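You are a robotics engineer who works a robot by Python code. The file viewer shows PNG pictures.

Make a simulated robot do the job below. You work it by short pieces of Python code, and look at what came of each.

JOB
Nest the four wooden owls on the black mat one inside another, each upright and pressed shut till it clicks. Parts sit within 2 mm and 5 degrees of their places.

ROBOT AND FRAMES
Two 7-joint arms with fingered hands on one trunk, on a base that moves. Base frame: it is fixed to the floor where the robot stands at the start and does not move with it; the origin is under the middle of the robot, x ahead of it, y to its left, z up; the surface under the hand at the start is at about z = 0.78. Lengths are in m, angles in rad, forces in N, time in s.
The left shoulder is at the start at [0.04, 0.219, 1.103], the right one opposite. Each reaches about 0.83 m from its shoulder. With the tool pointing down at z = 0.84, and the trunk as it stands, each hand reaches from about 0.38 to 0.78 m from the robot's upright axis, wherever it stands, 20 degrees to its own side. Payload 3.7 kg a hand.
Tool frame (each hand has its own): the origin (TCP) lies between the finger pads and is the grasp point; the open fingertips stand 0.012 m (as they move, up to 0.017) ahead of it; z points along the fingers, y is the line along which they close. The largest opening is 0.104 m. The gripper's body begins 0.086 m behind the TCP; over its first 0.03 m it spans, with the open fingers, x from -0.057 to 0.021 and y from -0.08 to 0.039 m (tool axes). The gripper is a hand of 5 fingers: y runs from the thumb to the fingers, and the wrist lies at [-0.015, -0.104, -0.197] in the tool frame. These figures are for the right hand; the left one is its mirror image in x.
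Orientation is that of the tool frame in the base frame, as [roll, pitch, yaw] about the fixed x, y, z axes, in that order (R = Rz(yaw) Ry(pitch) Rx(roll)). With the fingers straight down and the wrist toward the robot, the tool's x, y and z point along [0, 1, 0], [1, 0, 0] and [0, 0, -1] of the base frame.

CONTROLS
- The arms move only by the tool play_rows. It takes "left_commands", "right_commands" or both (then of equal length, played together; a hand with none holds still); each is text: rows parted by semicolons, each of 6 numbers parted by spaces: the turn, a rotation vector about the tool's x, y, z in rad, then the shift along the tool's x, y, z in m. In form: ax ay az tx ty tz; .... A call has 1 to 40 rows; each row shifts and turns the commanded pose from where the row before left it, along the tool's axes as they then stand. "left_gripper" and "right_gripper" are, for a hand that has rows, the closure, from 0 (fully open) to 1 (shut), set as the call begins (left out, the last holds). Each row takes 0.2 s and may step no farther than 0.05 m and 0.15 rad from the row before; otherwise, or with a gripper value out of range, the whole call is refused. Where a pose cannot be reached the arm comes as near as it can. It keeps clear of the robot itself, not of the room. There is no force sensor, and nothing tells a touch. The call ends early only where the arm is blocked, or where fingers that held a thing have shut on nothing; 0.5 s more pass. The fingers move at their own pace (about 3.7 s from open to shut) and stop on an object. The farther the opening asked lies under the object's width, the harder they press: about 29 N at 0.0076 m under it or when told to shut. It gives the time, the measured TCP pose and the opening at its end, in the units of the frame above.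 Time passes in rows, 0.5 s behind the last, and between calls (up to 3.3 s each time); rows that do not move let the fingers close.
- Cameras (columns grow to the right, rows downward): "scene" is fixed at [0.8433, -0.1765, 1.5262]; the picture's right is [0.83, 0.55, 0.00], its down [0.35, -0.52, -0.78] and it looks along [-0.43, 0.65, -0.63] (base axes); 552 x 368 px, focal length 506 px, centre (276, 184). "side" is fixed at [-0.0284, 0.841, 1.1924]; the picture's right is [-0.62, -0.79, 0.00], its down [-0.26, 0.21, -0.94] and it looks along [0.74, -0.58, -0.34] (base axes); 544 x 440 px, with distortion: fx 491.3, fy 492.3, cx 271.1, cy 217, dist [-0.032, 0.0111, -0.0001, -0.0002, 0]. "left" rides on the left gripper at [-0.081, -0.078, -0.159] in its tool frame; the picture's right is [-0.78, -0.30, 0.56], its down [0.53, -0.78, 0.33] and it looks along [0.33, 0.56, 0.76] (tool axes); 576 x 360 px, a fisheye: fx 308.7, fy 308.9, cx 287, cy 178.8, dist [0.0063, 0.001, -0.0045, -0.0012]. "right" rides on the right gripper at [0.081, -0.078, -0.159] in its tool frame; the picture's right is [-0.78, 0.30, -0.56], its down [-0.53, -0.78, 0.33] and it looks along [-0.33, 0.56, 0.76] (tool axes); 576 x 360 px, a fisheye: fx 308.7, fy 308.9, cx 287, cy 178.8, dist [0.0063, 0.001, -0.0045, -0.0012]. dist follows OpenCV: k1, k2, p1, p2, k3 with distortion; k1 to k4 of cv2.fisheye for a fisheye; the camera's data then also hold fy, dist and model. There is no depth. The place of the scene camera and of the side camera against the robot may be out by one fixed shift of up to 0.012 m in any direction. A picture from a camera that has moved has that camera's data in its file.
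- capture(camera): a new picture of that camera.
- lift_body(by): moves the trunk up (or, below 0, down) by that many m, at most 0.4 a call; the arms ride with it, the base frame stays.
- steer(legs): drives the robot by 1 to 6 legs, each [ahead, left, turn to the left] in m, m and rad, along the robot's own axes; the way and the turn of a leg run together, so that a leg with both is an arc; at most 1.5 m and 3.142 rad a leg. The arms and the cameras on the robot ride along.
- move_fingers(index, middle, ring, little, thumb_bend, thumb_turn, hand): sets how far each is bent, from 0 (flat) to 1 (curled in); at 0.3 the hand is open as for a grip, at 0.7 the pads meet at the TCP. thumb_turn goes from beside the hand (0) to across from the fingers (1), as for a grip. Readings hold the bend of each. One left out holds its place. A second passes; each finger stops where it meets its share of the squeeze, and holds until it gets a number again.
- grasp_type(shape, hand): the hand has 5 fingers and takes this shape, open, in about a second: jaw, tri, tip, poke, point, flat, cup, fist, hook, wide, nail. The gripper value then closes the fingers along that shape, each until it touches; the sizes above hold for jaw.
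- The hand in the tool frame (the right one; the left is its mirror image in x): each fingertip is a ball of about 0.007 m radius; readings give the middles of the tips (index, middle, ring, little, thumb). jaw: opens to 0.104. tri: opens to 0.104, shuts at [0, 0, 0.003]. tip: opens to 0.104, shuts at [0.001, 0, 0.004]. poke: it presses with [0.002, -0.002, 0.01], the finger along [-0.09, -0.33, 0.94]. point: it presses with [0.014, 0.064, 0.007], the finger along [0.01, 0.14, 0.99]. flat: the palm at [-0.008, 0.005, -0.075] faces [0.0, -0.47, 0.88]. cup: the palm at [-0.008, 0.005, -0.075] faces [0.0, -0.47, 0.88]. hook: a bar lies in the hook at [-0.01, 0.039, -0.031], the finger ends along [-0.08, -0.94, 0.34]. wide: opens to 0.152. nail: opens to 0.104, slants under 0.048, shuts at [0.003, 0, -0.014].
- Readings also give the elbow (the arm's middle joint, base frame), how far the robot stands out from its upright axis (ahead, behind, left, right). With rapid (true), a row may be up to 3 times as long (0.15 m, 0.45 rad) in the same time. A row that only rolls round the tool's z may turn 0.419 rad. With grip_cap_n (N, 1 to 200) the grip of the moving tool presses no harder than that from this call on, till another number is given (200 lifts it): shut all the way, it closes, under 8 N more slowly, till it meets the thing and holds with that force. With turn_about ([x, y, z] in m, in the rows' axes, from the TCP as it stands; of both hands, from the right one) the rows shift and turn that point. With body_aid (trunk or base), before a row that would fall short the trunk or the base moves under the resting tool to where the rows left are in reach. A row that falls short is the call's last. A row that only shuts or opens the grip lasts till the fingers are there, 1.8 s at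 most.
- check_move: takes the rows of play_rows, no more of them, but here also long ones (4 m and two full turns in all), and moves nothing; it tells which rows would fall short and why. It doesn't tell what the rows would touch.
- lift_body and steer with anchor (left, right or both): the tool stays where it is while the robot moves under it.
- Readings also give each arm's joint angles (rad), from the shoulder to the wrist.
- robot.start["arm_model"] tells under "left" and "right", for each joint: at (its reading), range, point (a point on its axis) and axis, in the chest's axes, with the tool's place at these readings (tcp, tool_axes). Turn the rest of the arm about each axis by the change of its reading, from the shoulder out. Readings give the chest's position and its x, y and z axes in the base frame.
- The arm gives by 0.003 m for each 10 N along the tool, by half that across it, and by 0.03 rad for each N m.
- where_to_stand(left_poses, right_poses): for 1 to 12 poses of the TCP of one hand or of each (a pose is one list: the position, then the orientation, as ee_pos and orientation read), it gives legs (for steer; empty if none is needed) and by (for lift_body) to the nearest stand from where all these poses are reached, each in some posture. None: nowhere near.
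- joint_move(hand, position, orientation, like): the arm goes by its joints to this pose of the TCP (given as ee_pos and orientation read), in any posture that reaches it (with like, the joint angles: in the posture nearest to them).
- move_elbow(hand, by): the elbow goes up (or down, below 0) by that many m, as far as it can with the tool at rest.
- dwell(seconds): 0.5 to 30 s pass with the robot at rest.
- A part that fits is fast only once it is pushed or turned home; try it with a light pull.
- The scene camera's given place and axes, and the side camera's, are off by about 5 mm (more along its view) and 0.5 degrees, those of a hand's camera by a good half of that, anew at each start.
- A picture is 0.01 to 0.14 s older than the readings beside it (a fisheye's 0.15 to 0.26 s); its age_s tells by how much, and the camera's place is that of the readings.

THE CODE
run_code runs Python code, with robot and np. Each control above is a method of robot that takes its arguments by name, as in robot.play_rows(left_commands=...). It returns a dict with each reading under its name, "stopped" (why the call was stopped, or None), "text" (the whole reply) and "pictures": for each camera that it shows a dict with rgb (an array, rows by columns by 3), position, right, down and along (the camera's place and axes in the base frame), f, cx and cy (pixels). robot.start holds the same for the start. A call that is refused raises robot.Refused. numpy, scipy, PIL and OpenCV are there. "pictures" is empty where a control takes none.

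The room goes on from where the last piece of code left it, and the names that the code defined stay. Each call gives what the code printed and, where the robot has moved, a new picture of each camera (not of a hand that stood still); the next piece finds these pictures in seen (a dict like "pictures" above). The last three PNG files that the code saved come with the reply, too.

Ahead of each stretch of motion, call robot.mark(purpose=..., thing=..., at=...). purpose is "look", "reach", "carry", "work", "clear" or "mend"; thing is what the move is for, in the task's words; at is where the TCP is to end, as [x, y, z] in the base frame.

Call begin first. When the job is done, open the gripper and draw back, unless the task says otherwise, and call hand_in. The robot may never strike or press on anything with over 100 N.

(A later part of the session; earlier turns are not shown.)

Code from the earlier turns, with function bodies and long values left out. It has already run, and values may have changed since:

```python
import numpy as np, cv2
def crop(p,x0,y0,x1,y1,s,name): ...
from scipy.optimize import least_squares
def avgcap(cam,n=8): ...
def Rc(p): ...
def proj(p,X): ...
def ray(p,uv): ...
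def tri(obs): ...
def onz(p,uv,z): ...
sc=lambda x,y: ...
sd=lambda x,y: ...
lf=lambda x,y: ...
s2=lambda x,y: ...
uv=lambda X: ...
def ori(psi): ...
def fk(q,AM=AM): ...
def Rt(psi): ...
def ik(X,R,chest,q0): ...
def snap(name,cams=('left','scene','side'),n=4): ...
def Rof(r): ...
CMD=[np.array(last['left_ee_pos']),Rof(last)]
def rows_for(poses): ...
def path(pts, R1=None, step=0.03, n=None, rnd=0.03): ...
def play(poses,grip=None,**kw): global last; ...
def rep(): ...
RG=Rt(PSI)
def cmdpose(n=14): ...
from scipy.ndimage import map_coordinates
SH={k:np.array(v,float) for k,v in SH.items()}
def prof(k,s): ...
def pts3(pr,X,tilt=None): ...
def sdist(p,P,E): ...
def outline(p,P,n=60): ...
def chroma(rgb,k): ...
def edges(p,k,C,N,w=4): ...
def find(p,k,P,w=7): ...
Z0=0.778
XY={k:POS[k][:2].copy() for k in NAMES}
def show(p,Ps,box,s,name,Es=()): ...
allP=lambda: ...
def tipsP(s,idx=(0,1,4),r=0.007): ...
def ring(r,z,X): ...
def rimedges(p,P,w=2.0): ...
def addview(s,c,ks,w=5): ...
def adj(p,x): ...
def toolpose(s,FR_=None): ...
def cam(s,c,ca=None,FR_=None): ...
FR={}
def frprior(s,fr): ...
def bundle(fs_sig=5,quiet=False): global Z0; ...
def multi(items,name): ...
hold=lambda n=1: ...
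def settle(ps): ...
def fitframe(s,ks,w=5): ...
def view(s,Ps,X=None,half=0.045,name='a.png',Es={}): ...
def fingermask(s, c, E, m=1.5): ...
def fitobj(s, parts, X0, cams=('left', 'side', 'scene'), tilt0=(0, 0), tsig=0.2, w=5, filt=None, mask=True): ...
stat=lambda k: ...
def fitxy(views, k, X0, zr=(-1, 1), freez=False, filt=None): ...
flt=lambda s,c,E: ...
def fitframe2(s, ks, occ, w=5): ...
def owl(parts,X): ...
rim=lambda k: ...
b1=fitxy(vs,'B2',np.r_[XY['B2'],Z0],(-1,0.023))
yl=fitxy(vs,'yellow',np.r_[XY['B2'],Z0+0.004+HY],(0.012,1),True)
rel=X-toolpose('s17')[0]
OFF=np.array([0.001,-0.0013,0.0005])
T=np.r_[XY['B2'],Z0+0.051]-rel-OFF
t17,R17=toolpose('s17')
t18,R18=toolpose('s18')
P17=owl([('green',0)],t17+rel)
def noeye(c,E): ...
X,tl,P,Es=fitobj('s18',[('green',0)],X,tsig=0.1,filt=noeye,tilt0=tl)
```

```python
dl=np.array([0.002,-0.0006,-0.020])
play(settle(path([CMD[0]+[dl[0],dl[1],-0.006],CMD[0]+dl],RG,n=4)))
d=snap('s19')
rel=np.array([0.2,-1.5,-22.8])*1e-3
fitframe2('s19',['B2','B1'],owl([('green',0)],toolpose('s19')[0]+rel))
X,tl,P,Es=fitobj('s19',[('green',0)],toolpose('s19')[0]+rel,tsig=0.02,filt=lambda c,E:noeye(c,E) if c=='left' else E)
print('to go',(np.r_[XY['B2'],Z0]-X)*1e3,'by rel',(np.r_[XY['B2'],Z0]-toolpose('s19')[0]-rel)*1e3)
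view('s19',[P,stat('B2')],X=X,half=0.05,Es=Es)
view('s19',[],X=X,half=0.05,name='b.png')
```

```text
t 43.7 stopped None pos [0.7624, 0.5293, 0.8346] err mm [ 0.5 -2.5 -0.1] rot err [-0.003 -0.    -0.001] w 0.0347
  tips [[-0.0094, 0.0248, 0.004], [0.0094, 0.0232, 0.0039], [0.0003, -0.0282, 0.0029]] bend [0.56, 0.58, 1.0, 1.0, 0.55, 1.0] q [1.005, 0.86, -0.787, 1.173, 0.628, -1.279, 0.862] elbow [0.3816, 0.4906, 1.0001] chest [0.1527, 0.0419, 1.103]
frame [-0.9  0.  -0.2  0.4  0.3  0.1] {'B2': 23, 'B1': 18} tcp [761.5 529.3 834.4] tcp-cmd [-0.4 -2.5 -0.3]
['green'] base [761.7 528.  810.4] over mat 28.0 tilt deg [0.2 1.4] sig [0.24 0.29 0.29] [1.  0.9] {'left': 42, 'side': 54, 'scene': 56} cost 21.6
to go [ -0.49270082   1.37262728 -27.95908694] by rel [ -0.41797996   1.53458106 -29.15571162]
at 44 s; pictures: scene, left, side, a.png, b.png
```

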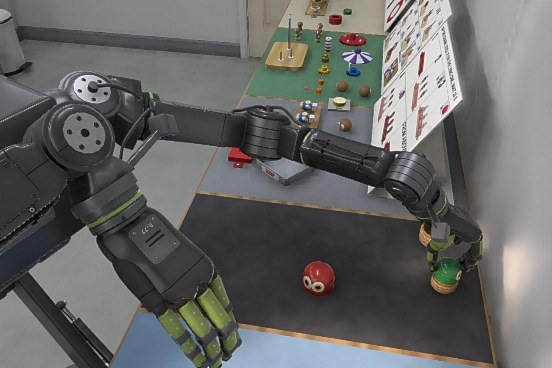

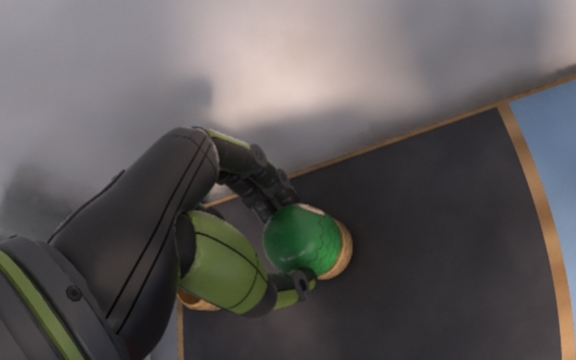

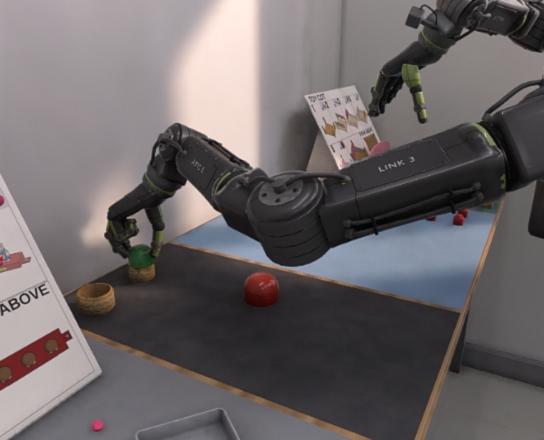

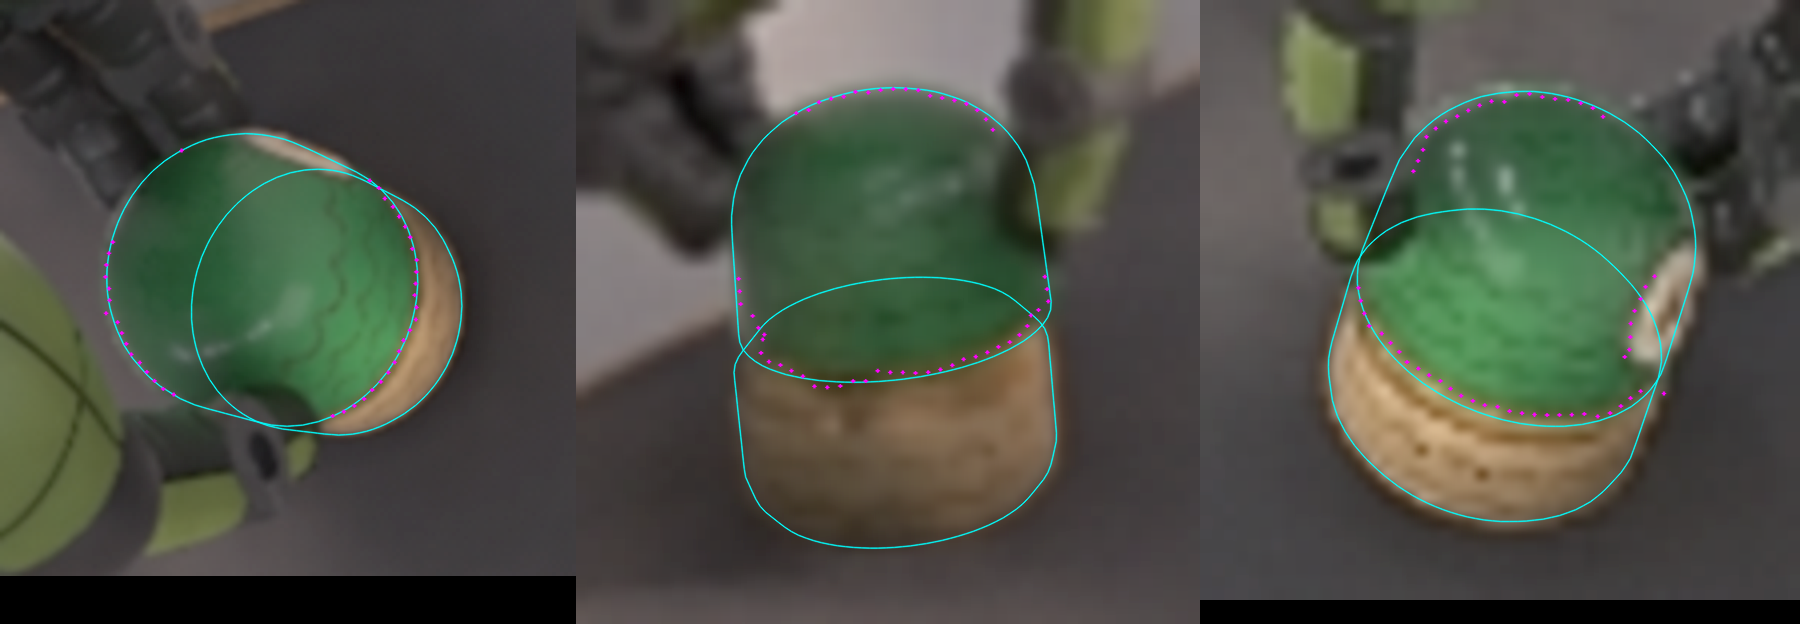

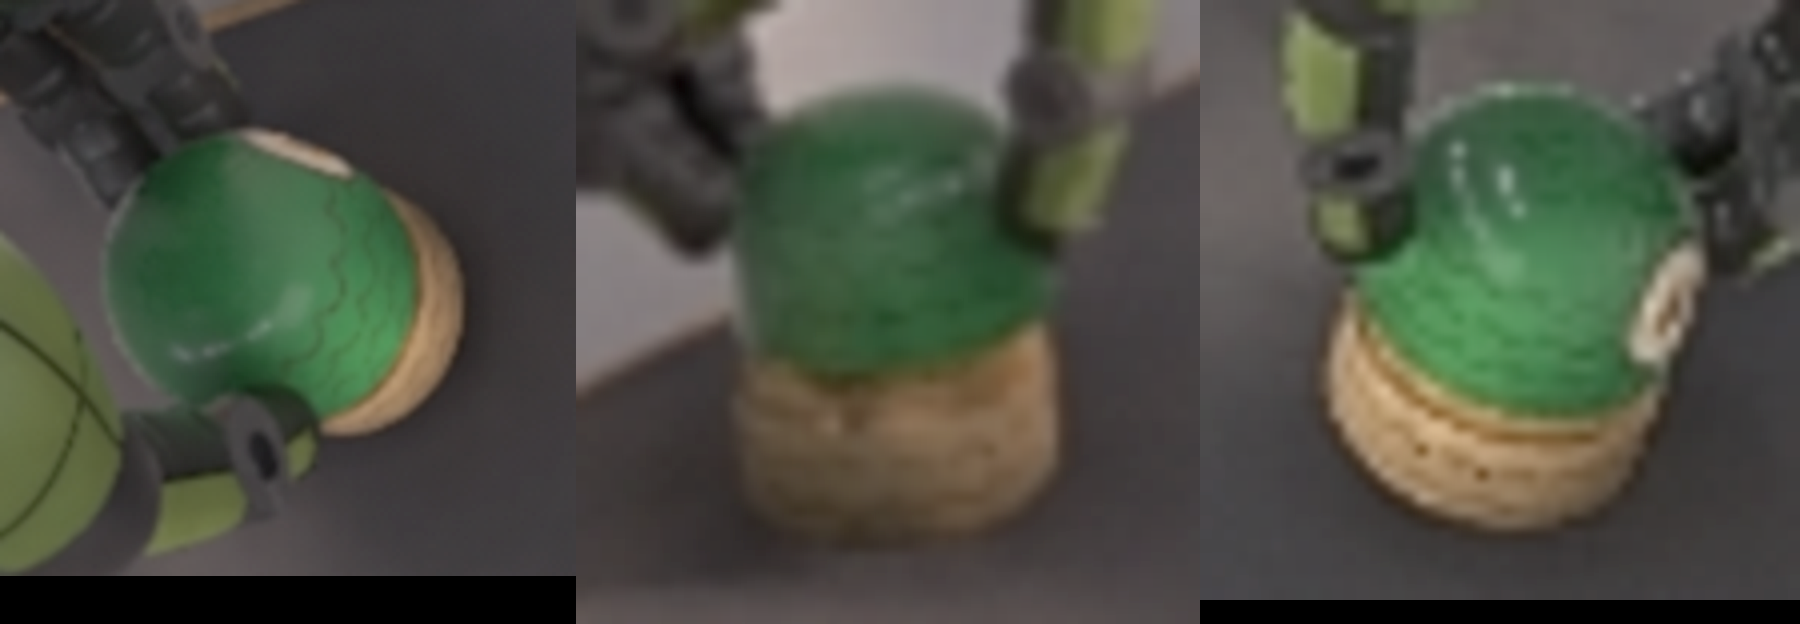

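```python
c0=CMD[0]+[-0.0003,0.0008,0]
robot.mark(purpose="work",thing="green owl's top",at=[float(c0[0]),float(c0[1]),float(c0[2]-0.007)])
play(settle([(c0+[0,0,-z*1e-3],RG) for z in (1.2,3.5,5.5,7.5,9.5,11.5,13.5)]))
d=snap('s20')
fitframe2('s20',['B2','B1'],owl([('green',0)],toolpose('s20')[0]+rel))
X,tl,P,Es=fitobj('s20',[('green',0)],toolpose('s20')[0]+rel,tsig=0.03,filt=lambda c,E:noeye(c,E) if c=='left' else E)
print('to go',(np.r_[XY['B2'],Z0]-X)*1e3,'by rel',(np.r_[XY['B2'],Z0]-toolpose('s20')[0]-rel)*1e3)
view('s20',[P,stat('B2')],X=X,half=0.05,Es=Es)
view('s20',[],X=X,half=0.05,name='b.png')
```

```text
t 45.4 stopped None pos [0.7635, 0.5316, 0.8247] err mm [ 1.9 -1.   3.5] rot err [-0.003 -0.003 -0.001] w 0.0347
  tips [[-0.0094, 0.0248, 0.004], [0.0094, 0.0232, 0.0039], [0.0003, -0.0282, 0.0029]] bend [0.56, 0.58, 1.0, 1.0, 0.55, 1.0] q [0.991, 0.853, -0.787, 1.152, 0.623, -1.251, 0.86] elbow [0.3855, 0.4913, 0.996] chest [0.1521, 0.0423, 1.1023]
frame [-2.1  0.3  0.6  0.3  0.4  0.8] {'B2': 21, 'B1': 15} tcp [761.4 531.9 825.3] tcp-cmd [-0.2 -0.8  4.1]
['green'] base [761.5 530.5 802.8] over mat 20.4 tilt deg [1.8 3.5] sig [0.26 0.28 0.3 ] [1.3 1. ] {'left': 43, 'side': 54, 'scene': 55} cost 20.7
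to go [ -0.22759426  -1.16002965 -20.36320908] by rel [ -0.38749793  -1.00289013 -20.07420454]
at 45 s; pictures: scene, left, side, a.png, b.png
```

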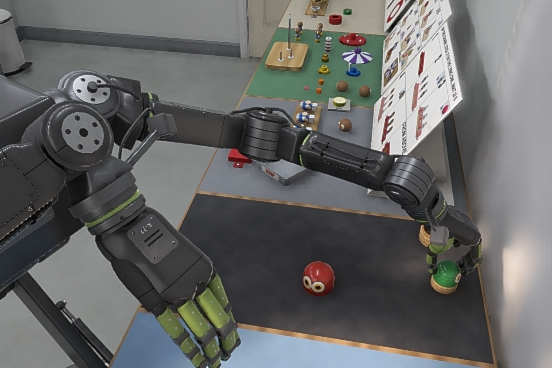

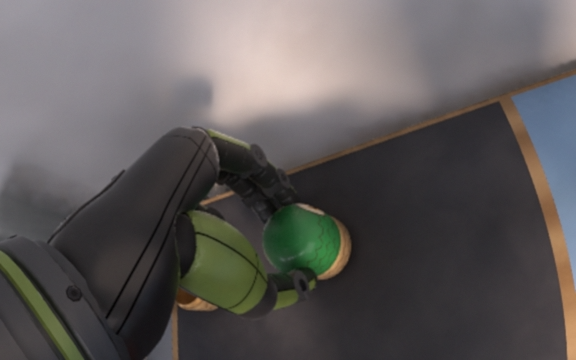

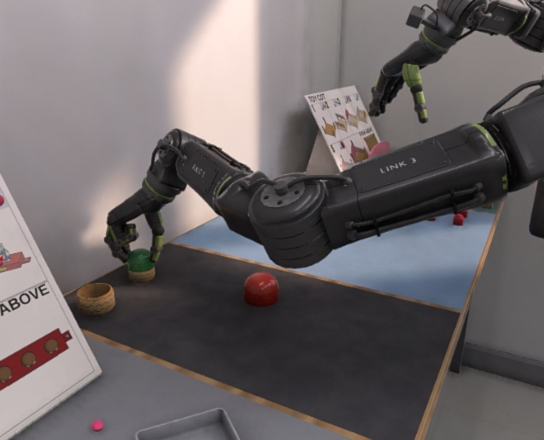

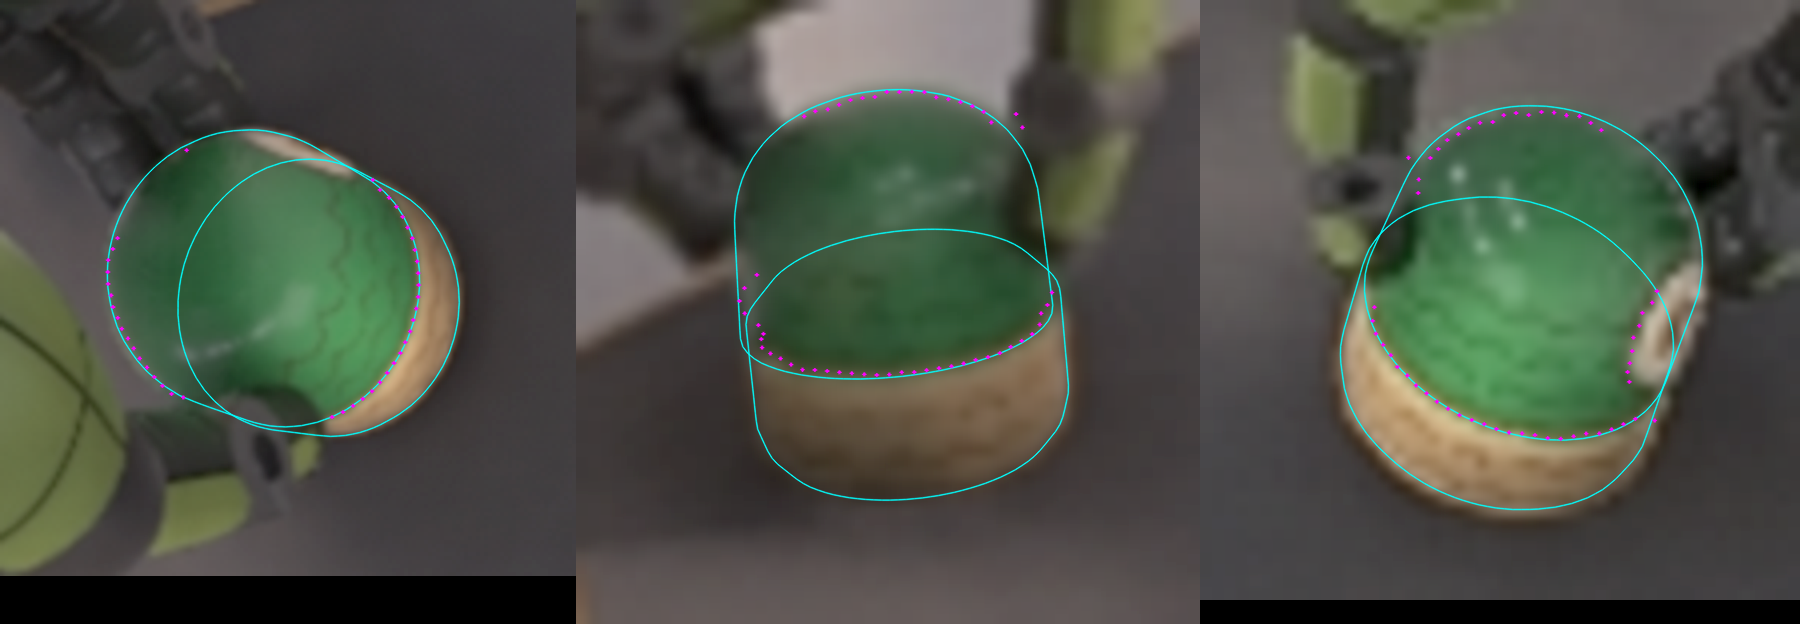

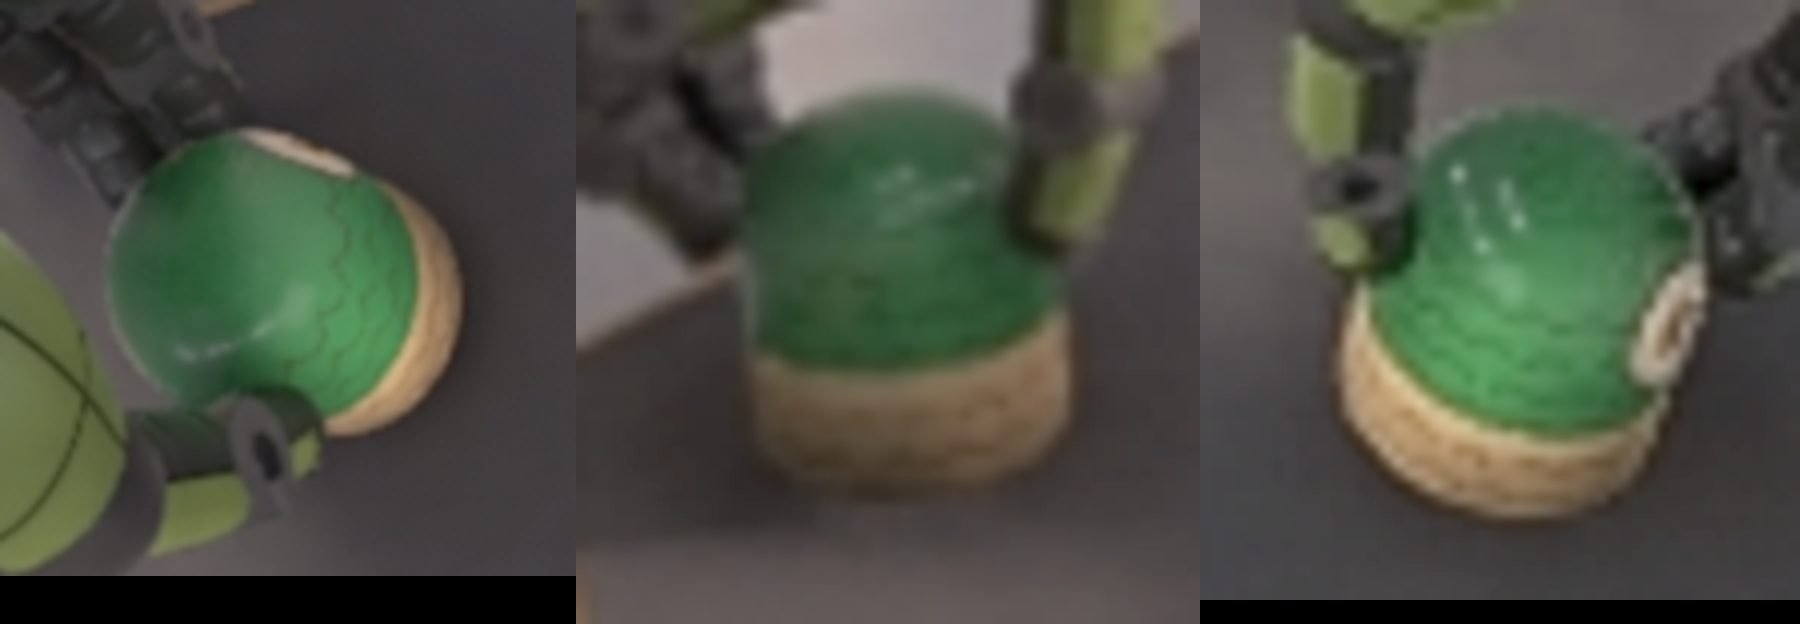

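```python
play([(CMD[0]+[0,0,-z*1e-3],RG) for z in (1.5,3)])
d=snap('s21'); fitframe2('s21',['B2','B1'],owl([('green',0)],toolpose('s21')[0]+rel))
fe=lambda c,E:noeye(c,E) if c=='left' else E
X,tl,P,Es=fitobj('s21',[('green',0)],X,tsig=0.03,filt=fe)
play(settle([(CMD[0]+[0,0,z*1e-3],RG) for z in (5,10,16)]))
d=snap('s22'); FR['s22']=np.array([-1,0.3,0.4,0.4,0.3,0.3])
X,tl,P,Es=fitobj('s22',[('green',0)],toolpose('s22')[0]+rel,tsig=0.03,filt=fe)
HG=0.021; GO=[('B2',0),('green',HG)]
b2=fitxy([('s22','left'),('s22','side'),('s22','scene')],'B2',X-[0,0,HG],(-1,0.023),True,filt=flt)
view('s22',[P,pts3(prof('B2',SH['B2']),b2)],X=X,half=0.05,Es=Es)
view('s22',[],X=X,half=0.05,name='b.png')
```

```text
t 46.0 stopped None pos [0.7636, 0.532, 0.8242] err mm [ 2.  -0.6  6. ] rot err [-0.001 -0.008 -0.001] w 0.0348
  tips [[-0.0094, 0.0248, 0.004], [0.0094, 0.0232, 0.0039], [0.0003, -0.0282, 0.0029]] bend [0.56, 0.58, 1.0, 1.0, 0.55, 1.0] q [0.988, 0.857, -0.785, 1.154, 0.623, -1.246, 0.862] elbow [0.3804, 0.4923, 0.9961] chest [0.152, 0.0421, 1.1023]
frame [-1.8  0.3  0.2  0.3  0.4  0.2] {'B2': 20, 'B1': 15} tcp [761.8 532.3 824.4] tcp-cmd [ 0.2 -0.4  6.2]
['green'] base [761.7 530.6 802.6] over mat 20.2 tilt deg [1.5 3.4] sig [0.29 0.3  0.29] [1.3 1.1] {'left': 42, 'side': 54, 'scene': 56} cost 20.6
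t 47.0 stopped None pos [0.7614, 0.5308, 0.8353] err mm [-0.2 -1.8  1.1] rot err [-0.     0.    -0.003] w 0.035
  tips [[-0.0081, 0.0237, 0.0044], [0.0094, 0.0232, 0.0039], [0.0016, -0.0284, 0.0031]] bend [0.57, 0.58, 1.0, 1.0, 0.55, 1.0] q [1.018, 0.874, -0.817, 1.175, 0.646, -1.271, 0.871] elbow [0.3754, 0.4929, 1.0056] chest [0.1518, 0.0421, 1.1034]
['green'] base [760.1 530.4 812.1] over mat 29.7 tilt deg [1.6 2.9] sig [0.26 0.29 0.32] [1.2 1.1] {'left': 43, 'side': 54, 'scene': 56} cost 19.9
B2 [('s22', 'left'), ('s22', 'side'), ('s22', 'scene')] [760.2 529.2 791.4] d [ 0.1 -1.2  0.2] [32, 39, 33]
at 47 s; pictures: scene, left, side, a.png, b.png
```

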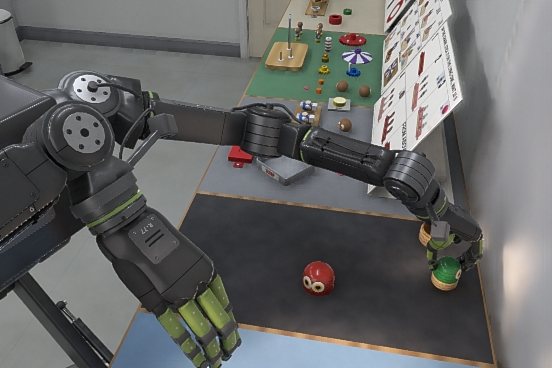

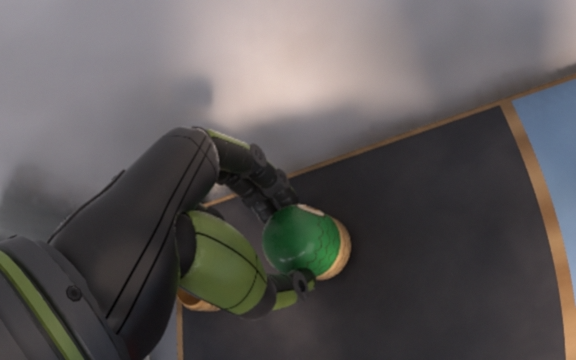

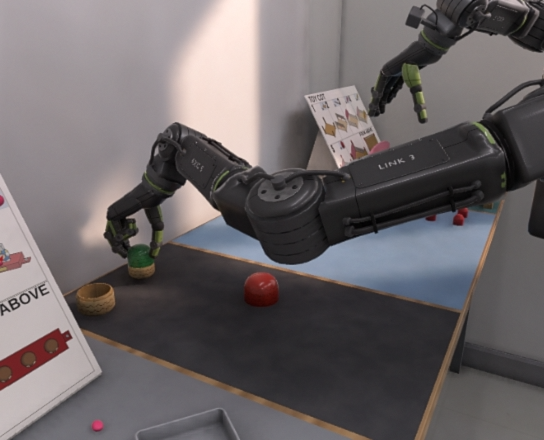

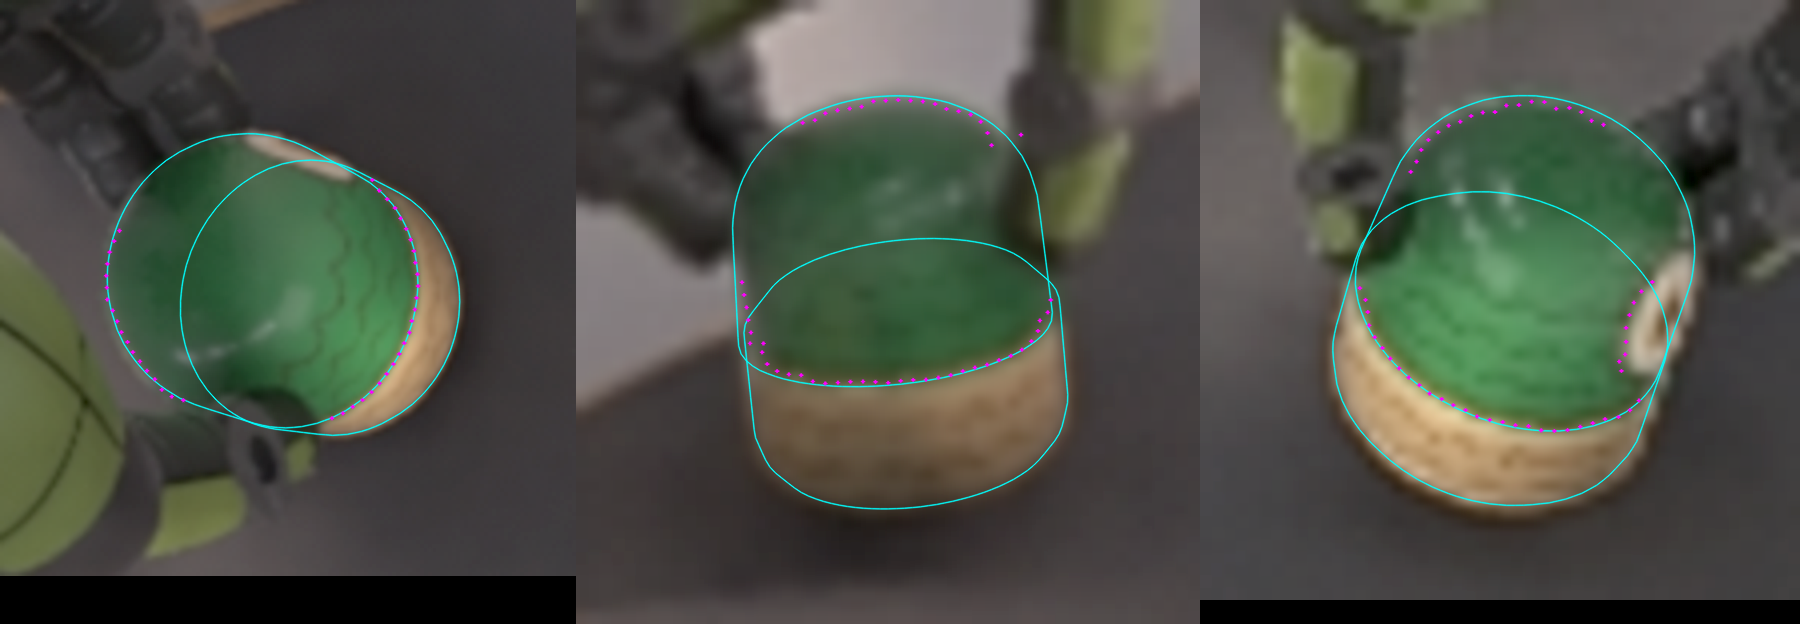

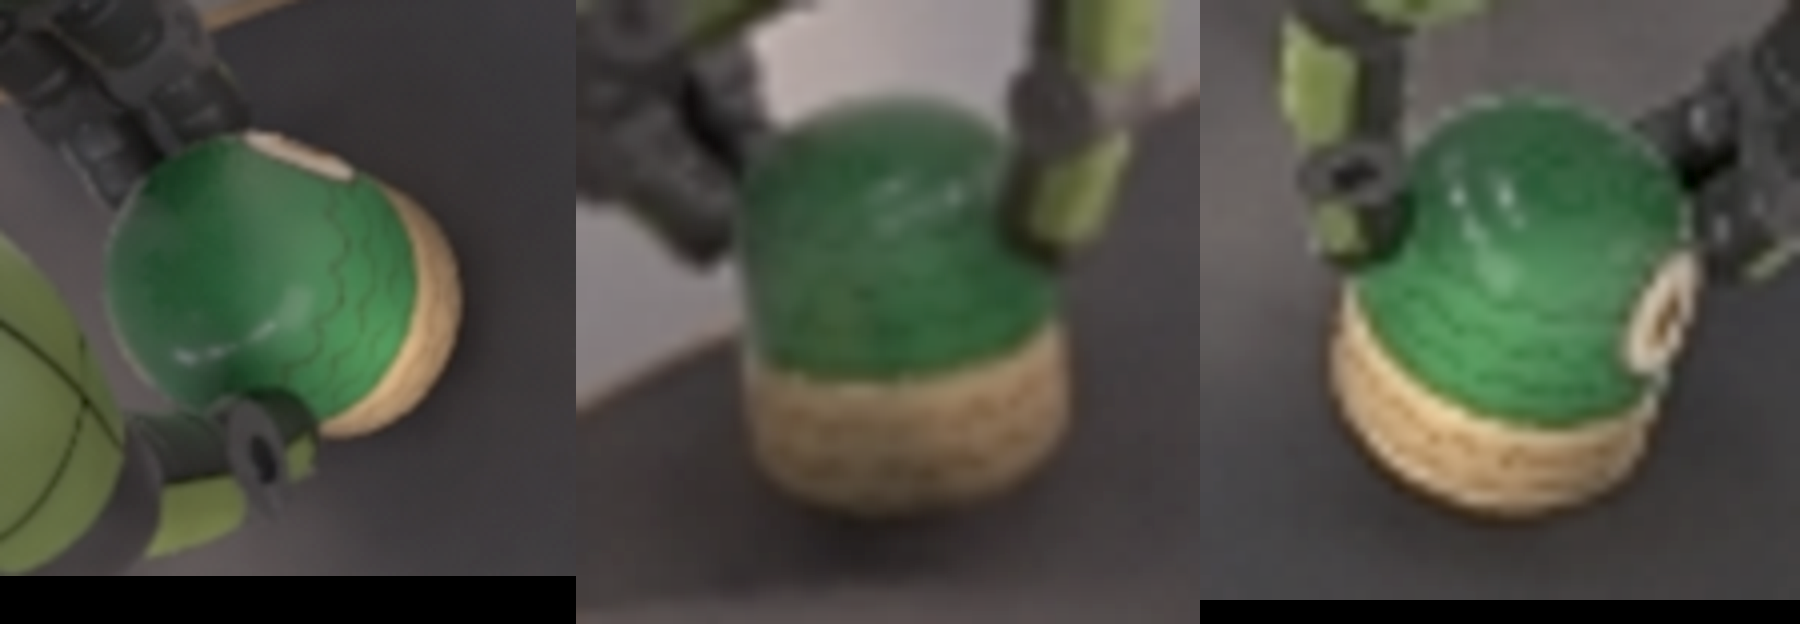

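```python
rel=b2-toolpose('s22')[0]; print(rel*1e3); OFF=np.array([-0.0003,-0.0015,0.0005])
T=np.r_[XY['B1'],Z0+0.038]-rel-OFF
robot.mark(purpose="carry",thing="shut green owl",at=[float(T[0]),float(T[1]),float(T[2]-0.034)])
ps=settle(path([[CMD[0][0],CMD[0][1],T[2]+0.014],T+[0,0,0.014],T],RG,step=0.025,rnd=0.02))
tx=robot.check_move(left_commands=rows_for(ps))['text']; assert tx.startswith('every row'),tx
play(ps)
d=snap('s23')
fitframe2('s23',['B1'],owl(GO,toolpose('s23')[0]+rel))
X,tl,P,Es=fitobj('s23',[('green',HG)],toolpose('s23')[0]+rel,tsig=0.01,filt=fe)
print('to go',(np.r_[XY['B1'],Z0]-X)*1e3,'by rel',(np.r_[XY['B1'],Z0]-toolpose('s23')[0]-rel)*1e3)
view('s23',[owl(GO,toolpose('s23')[0]+rel),stat('B1'),rim('B1')],X=X+[0,0,0.005],half=0.065)
view('s23',[],X=X+[0,0,0.005],half=0.065,name='b.png')
```

```text
[ -0.17904572  -1.87218835 -44.33225148]
t 49.0 stopped None pos [0.7043, 0.6383, 0.8648] err mm [-0.5  0.5  0.5] rot err [-0.002  0.002 -0.003] w 0.0347
  tips [[-0.0081, 0.0237, 0.0044], [0.0094, 0.0232, 0.0039], [-0.0001, -0.0281, 0.0029]] bend [0.57, 0.58, 1.0, 1.0, 0.55, 1.0] q [0.951, 1.096, -0.7, 1.166, 0.82, -1.204, 0.653] elbow [0.3243, 0.539, 1.0262] chest [0.1517, 0.0427, 1.1032]
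frame [-0.2  0.   0.5  0.5  0.1  0.1] {'B1': 34} tcp [704.1 638.3 865.3] tcp-cmd [-0.8  0.5  1. ]
['green'] base [704.2 637.  820.9] over mat 38.5 tilt deg [0.2 0.3] sig [0.37 0.36 0.3 ] [0.6 0.5] {'left': 42, 'side': 55, 'scene': 56} cost 21.3
to go [  0.19188592  -2.5174663  -38.45416918] by rel [  0.48854601  -2.01904722 -38.4867658 ]
at 49 s; pictures: scene, left, side, a.png, b.png
```

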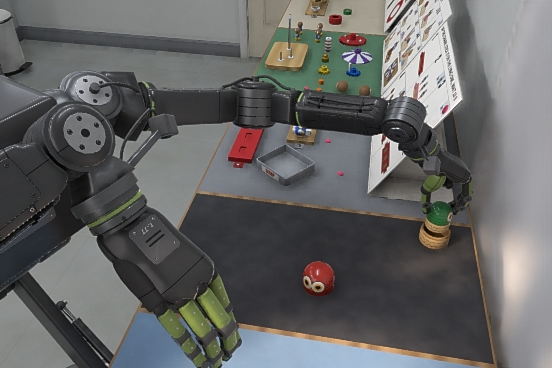

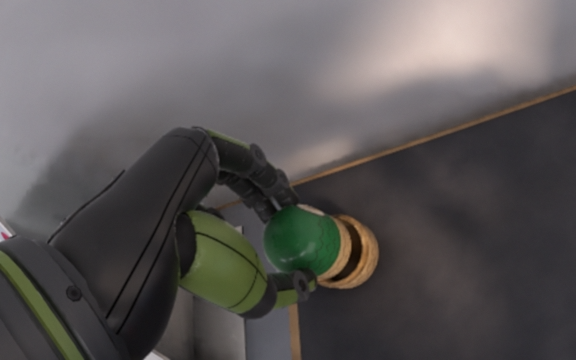

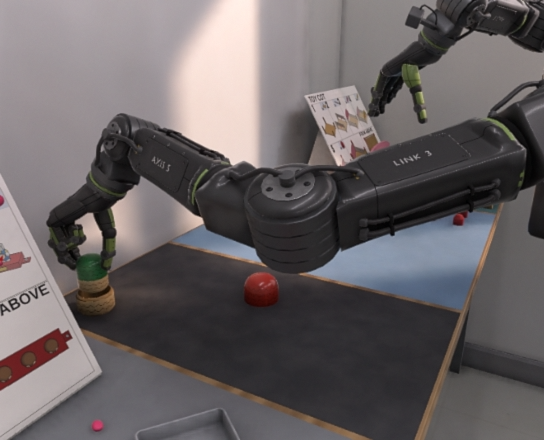

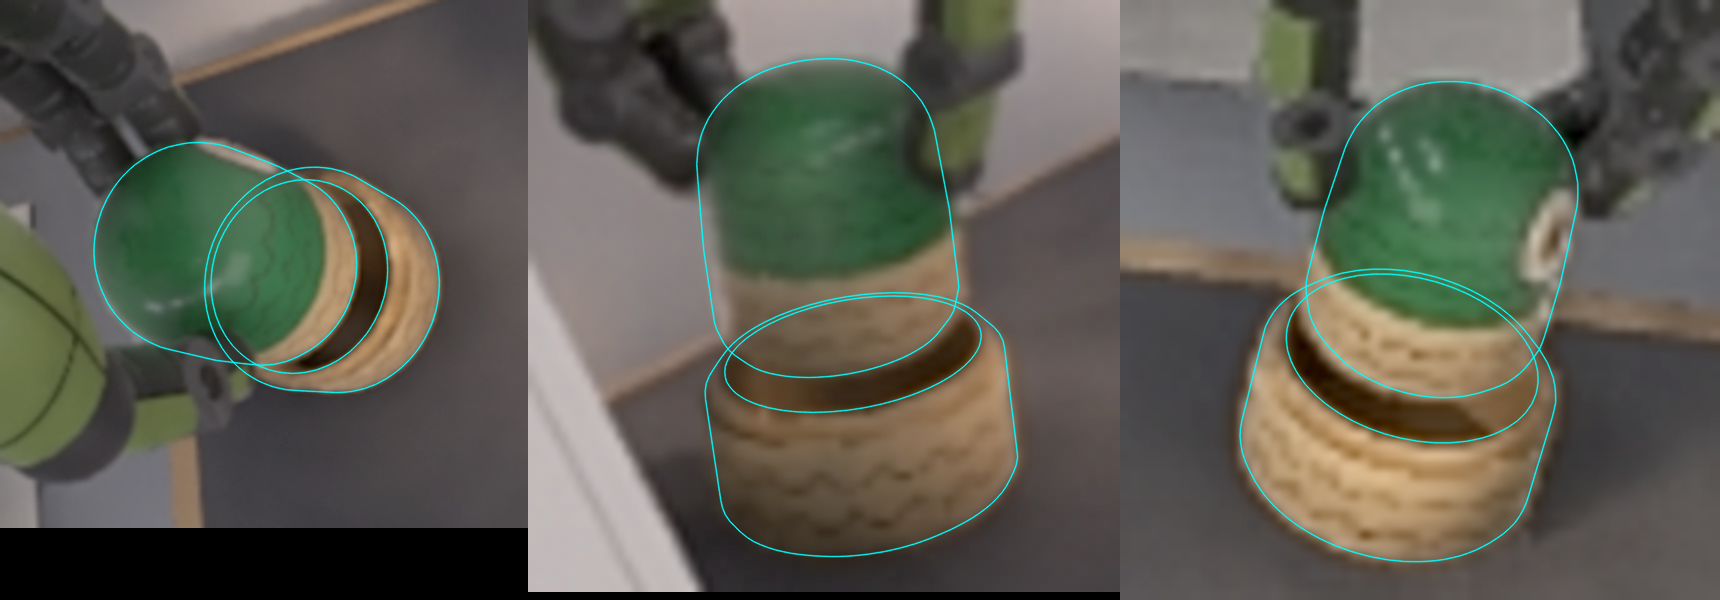

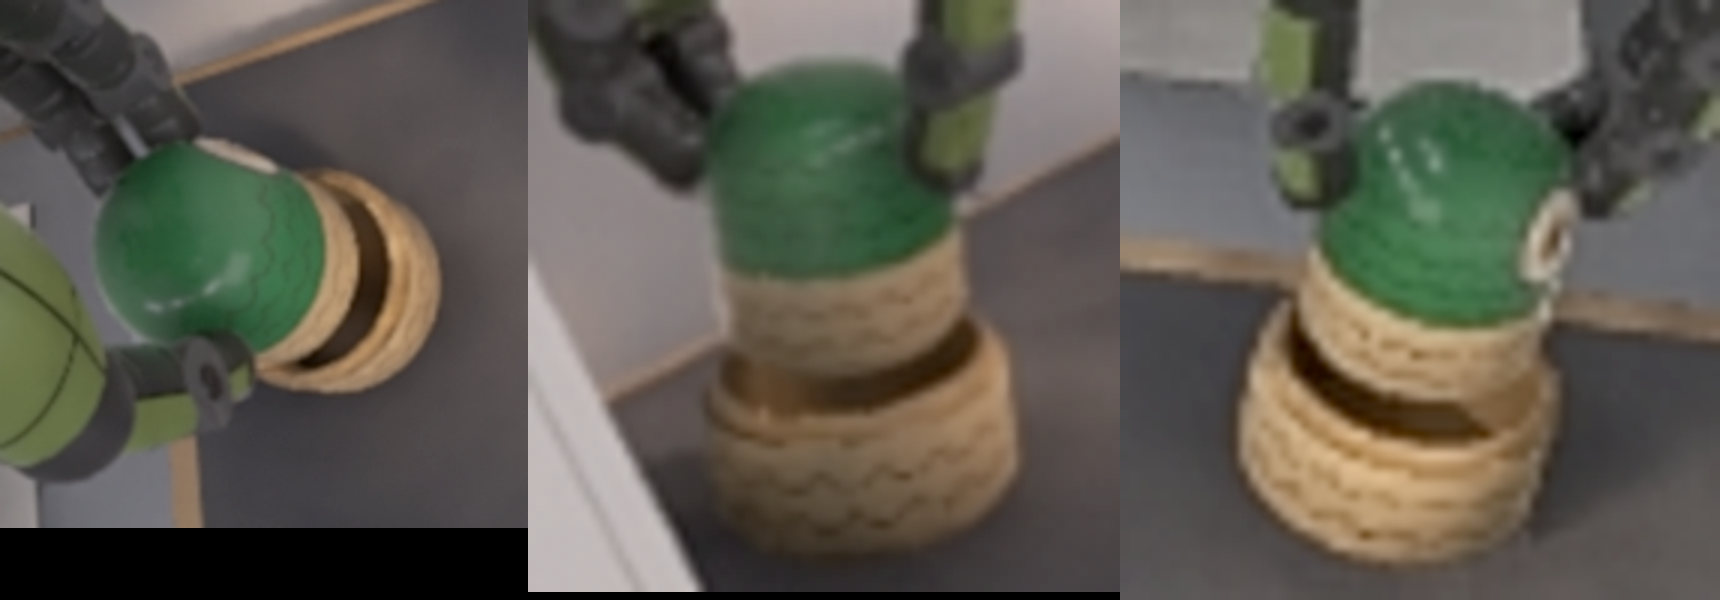

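```python
def gedges(p,C,N,w=2.0,thr=12):
    im=p['rgb'].astype(float).mean(2); t=np.arange(-w-1,w+1.01,0.1);E=[]
    for c,n in zip(C,N):
        q=c+t[:,None]*n; v=map_coordinates(im,[q[:,1],q[:,0]],order=3); g=np.abs(v[10:]-v[:-10]); i=np.argmax(g)
        if g[i]>thr and 3<i<len(g)-4: E.append(c+n*t[i+5])
    return np.array(E).reshape(-1,2)
def gfit(s,fP,X0,sel=None,cams=('left','side','scene'),zs=3):
    x=np.array(X0)*1e3
    for it in range(3):
        Es={}
        for c in cams:
            p=cam(s,c); P=fP(x*1e-3); C,N=outline(p,P,90); z=P[np.argmax(N@proj(p,P).T,1),2]-x[2]*1e-3
            ok=sel(c,C,z) if sel else np.ones(len(C),bool); E=gedges(p,C[ok],N[ok],1.6); Es[c]=fingermask(s,c,E,2.5) if len(E) else E
        def f(x):
            e=np.concatenate([sdist(cam(s,c),fP(x*1e-3),E) for c,E in Es.items() if len(E)])/.4
            return np.r_[.5*np.sign(e)*np.sqrt(np.log1p(e*e)),(x[2]-X0[2]*1e3)/zs]
        x=least_squares(f,x,jac=lambda x:np.stack([(f(x+0.02*e)-f(x-0.02*e))/0.04 for e in np.eye(3)],1)).x
    print(x.round(1),'d',(x-np.array(X0)*1e3).round(1),{c:len(E) for c,E in Es.items()}); return x*1e-3,Es
Xh,E1=gfit('s23',lambda X:owl(GO,X),toolpose('s23')[0]+rel+[-0.0005,-0.001,0],lambda c,C,z:z<0.024)
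Xb,E2=gfit('s23',lambda X:owl([('B1',0)],X),np.r_[XY['B1'],Z0],lambda c,C,z:sdist(cam('s23',c),owl(GO,Xh),C)>2.5,zs=0.02)
Xr,E3=gfit('s23',lambda X:ring(0.0247,0.0324,X),np.r_[XY['B1'],Z0],lambda c,C,z:sdist(cam('s23',c),owl(GO,Xh),C)>2.5,zs=0.5)
Xt,E4=gfit('s23',lambda X:owl(GO,X),Xh,lambda c,C,z:z>0.03)
print('to go',(Xb-Xh)*1e3,(Xr-Xh)*1e3)
view('s23',[owl(GO,Xh),owl([('B1',0)],Xb),ring(0.0247,0.0324,Xr)],X=Xh+[0,0,0.005],half=0.06,Es={c:[E1[c],E2[c],E3[c],E4[c]] for c in E1})
```

```text
[703.9 635.9 820.6] d [ 0.5  0.4 -0.3] {'left': 35, 'side': 41, 'scene': 40}
[704.5 634.3 782.4] d [ 0.1 -0.1 -0. ] {'left': 50, 'side': 26, 'scene': 55}
[704.5 634.  781.7] d [ 0.1 -0.4 -0.7] {'left': 45, 'side': 48, 'scene': 42}
[704.6 636.5 820.8] d [0.7 0.6 0.2] {'left': 18, 'side': 15, 'scene': 17}
to go [  0.55351587  -1.54453882 -38.16544405] [  0.563705   -1.8244031 -38.879383 ]
at 49 s; pictures: a.png
```

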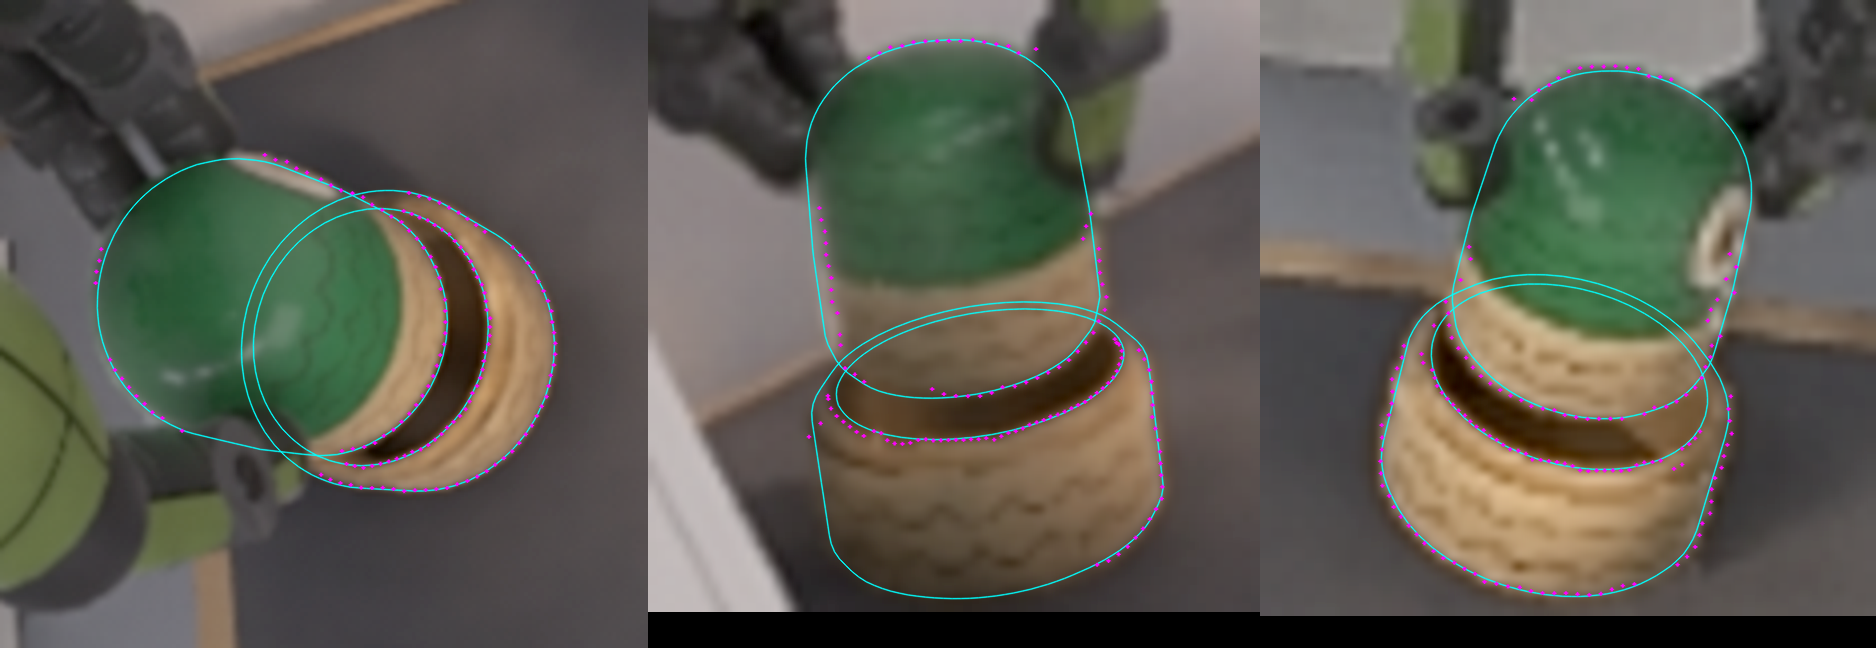

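```python
rel=Xh-toolpose('s23')[0]
dl=np.array([0.0007,-0.0013,-0.0350])
play(settle([(CMD[0]+[dl[0],dl[1],-z*1e-3],RG) for z in (3,8,15,23,30,35)]))
d=snap('s24')
fitframe2('s24',['B1'],owl(GO,toolpose('s24')[0]+rel))
Xh,E1=gfit('s24',lambda X:owl(GO,X),toolpose('s24')[0]+rel,lambda c,C,z:z>0.03)
Xb,E2=gfit('s24',lambda X:owl([('B1',0)],X),np.r_[XY['B1'],Z0],lambda c,C,z:sdist(cam('s24',c),owl(GO,Xh),C)>2.5,zs=0.02)
print('to go',(Xb-Xh)*1e3,(Xb-toolpose('s24')[0]-rel)*1e3)
view('s24',[owl(GO,Xh),owl([('B1',0)],Xb)],X=Xh+[0,0,0.025],half=0.055,Es={c:[E1[c],E2[c]] for c in E1})
view('s24',[],X=Xh+[0,0,0.025],half=0.055,name='b.png')
```

```text
t 50.7 stopped None pos [0.7053, 0.6374, 0.8288] err mm [-0.2  0.9 -0.5] rot err [-0.     0.    -0.003] w 0.0347
  tips [[-0.0081, 0.0237, 0.0044], [0.0094, 0.0232, 0.0039], [-0.0001, -0.0281, 0.0029]] bend [0.57, 0.58, 1.0, 1.0, 0.55, 1.0] q [0.888, 1.072, -0.707, 1.136, 0.801, -1.127, 0.679] elbow [0.3246, 0.5356, 1.0148] chest [0.1513, 0.0422, 1.1033]
frame [-0.1 -1.4 -0.4 -0.2 -0.  -0. ] {'B1': 31} tcp [705.2 636.  828.4] tcp-cmd [-0.4 -0.6 -0.8]
[704.6 633.  784.9] d [-0.4 -0.5  1.1] {'left': 15, 'side': 14, 'scene': 17}
[704.5 634.5 782.4] d [ 0.1  0.  -0. ] {'left': 40, 'side': 24, 'scene': 33}
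to go [-0.16286711  1.44836244 -2.44418936] [-0.54192478  0.99074176 -1.3467073 ]
at 51 s; pictures: scene, left, side, a.png, b.png
```

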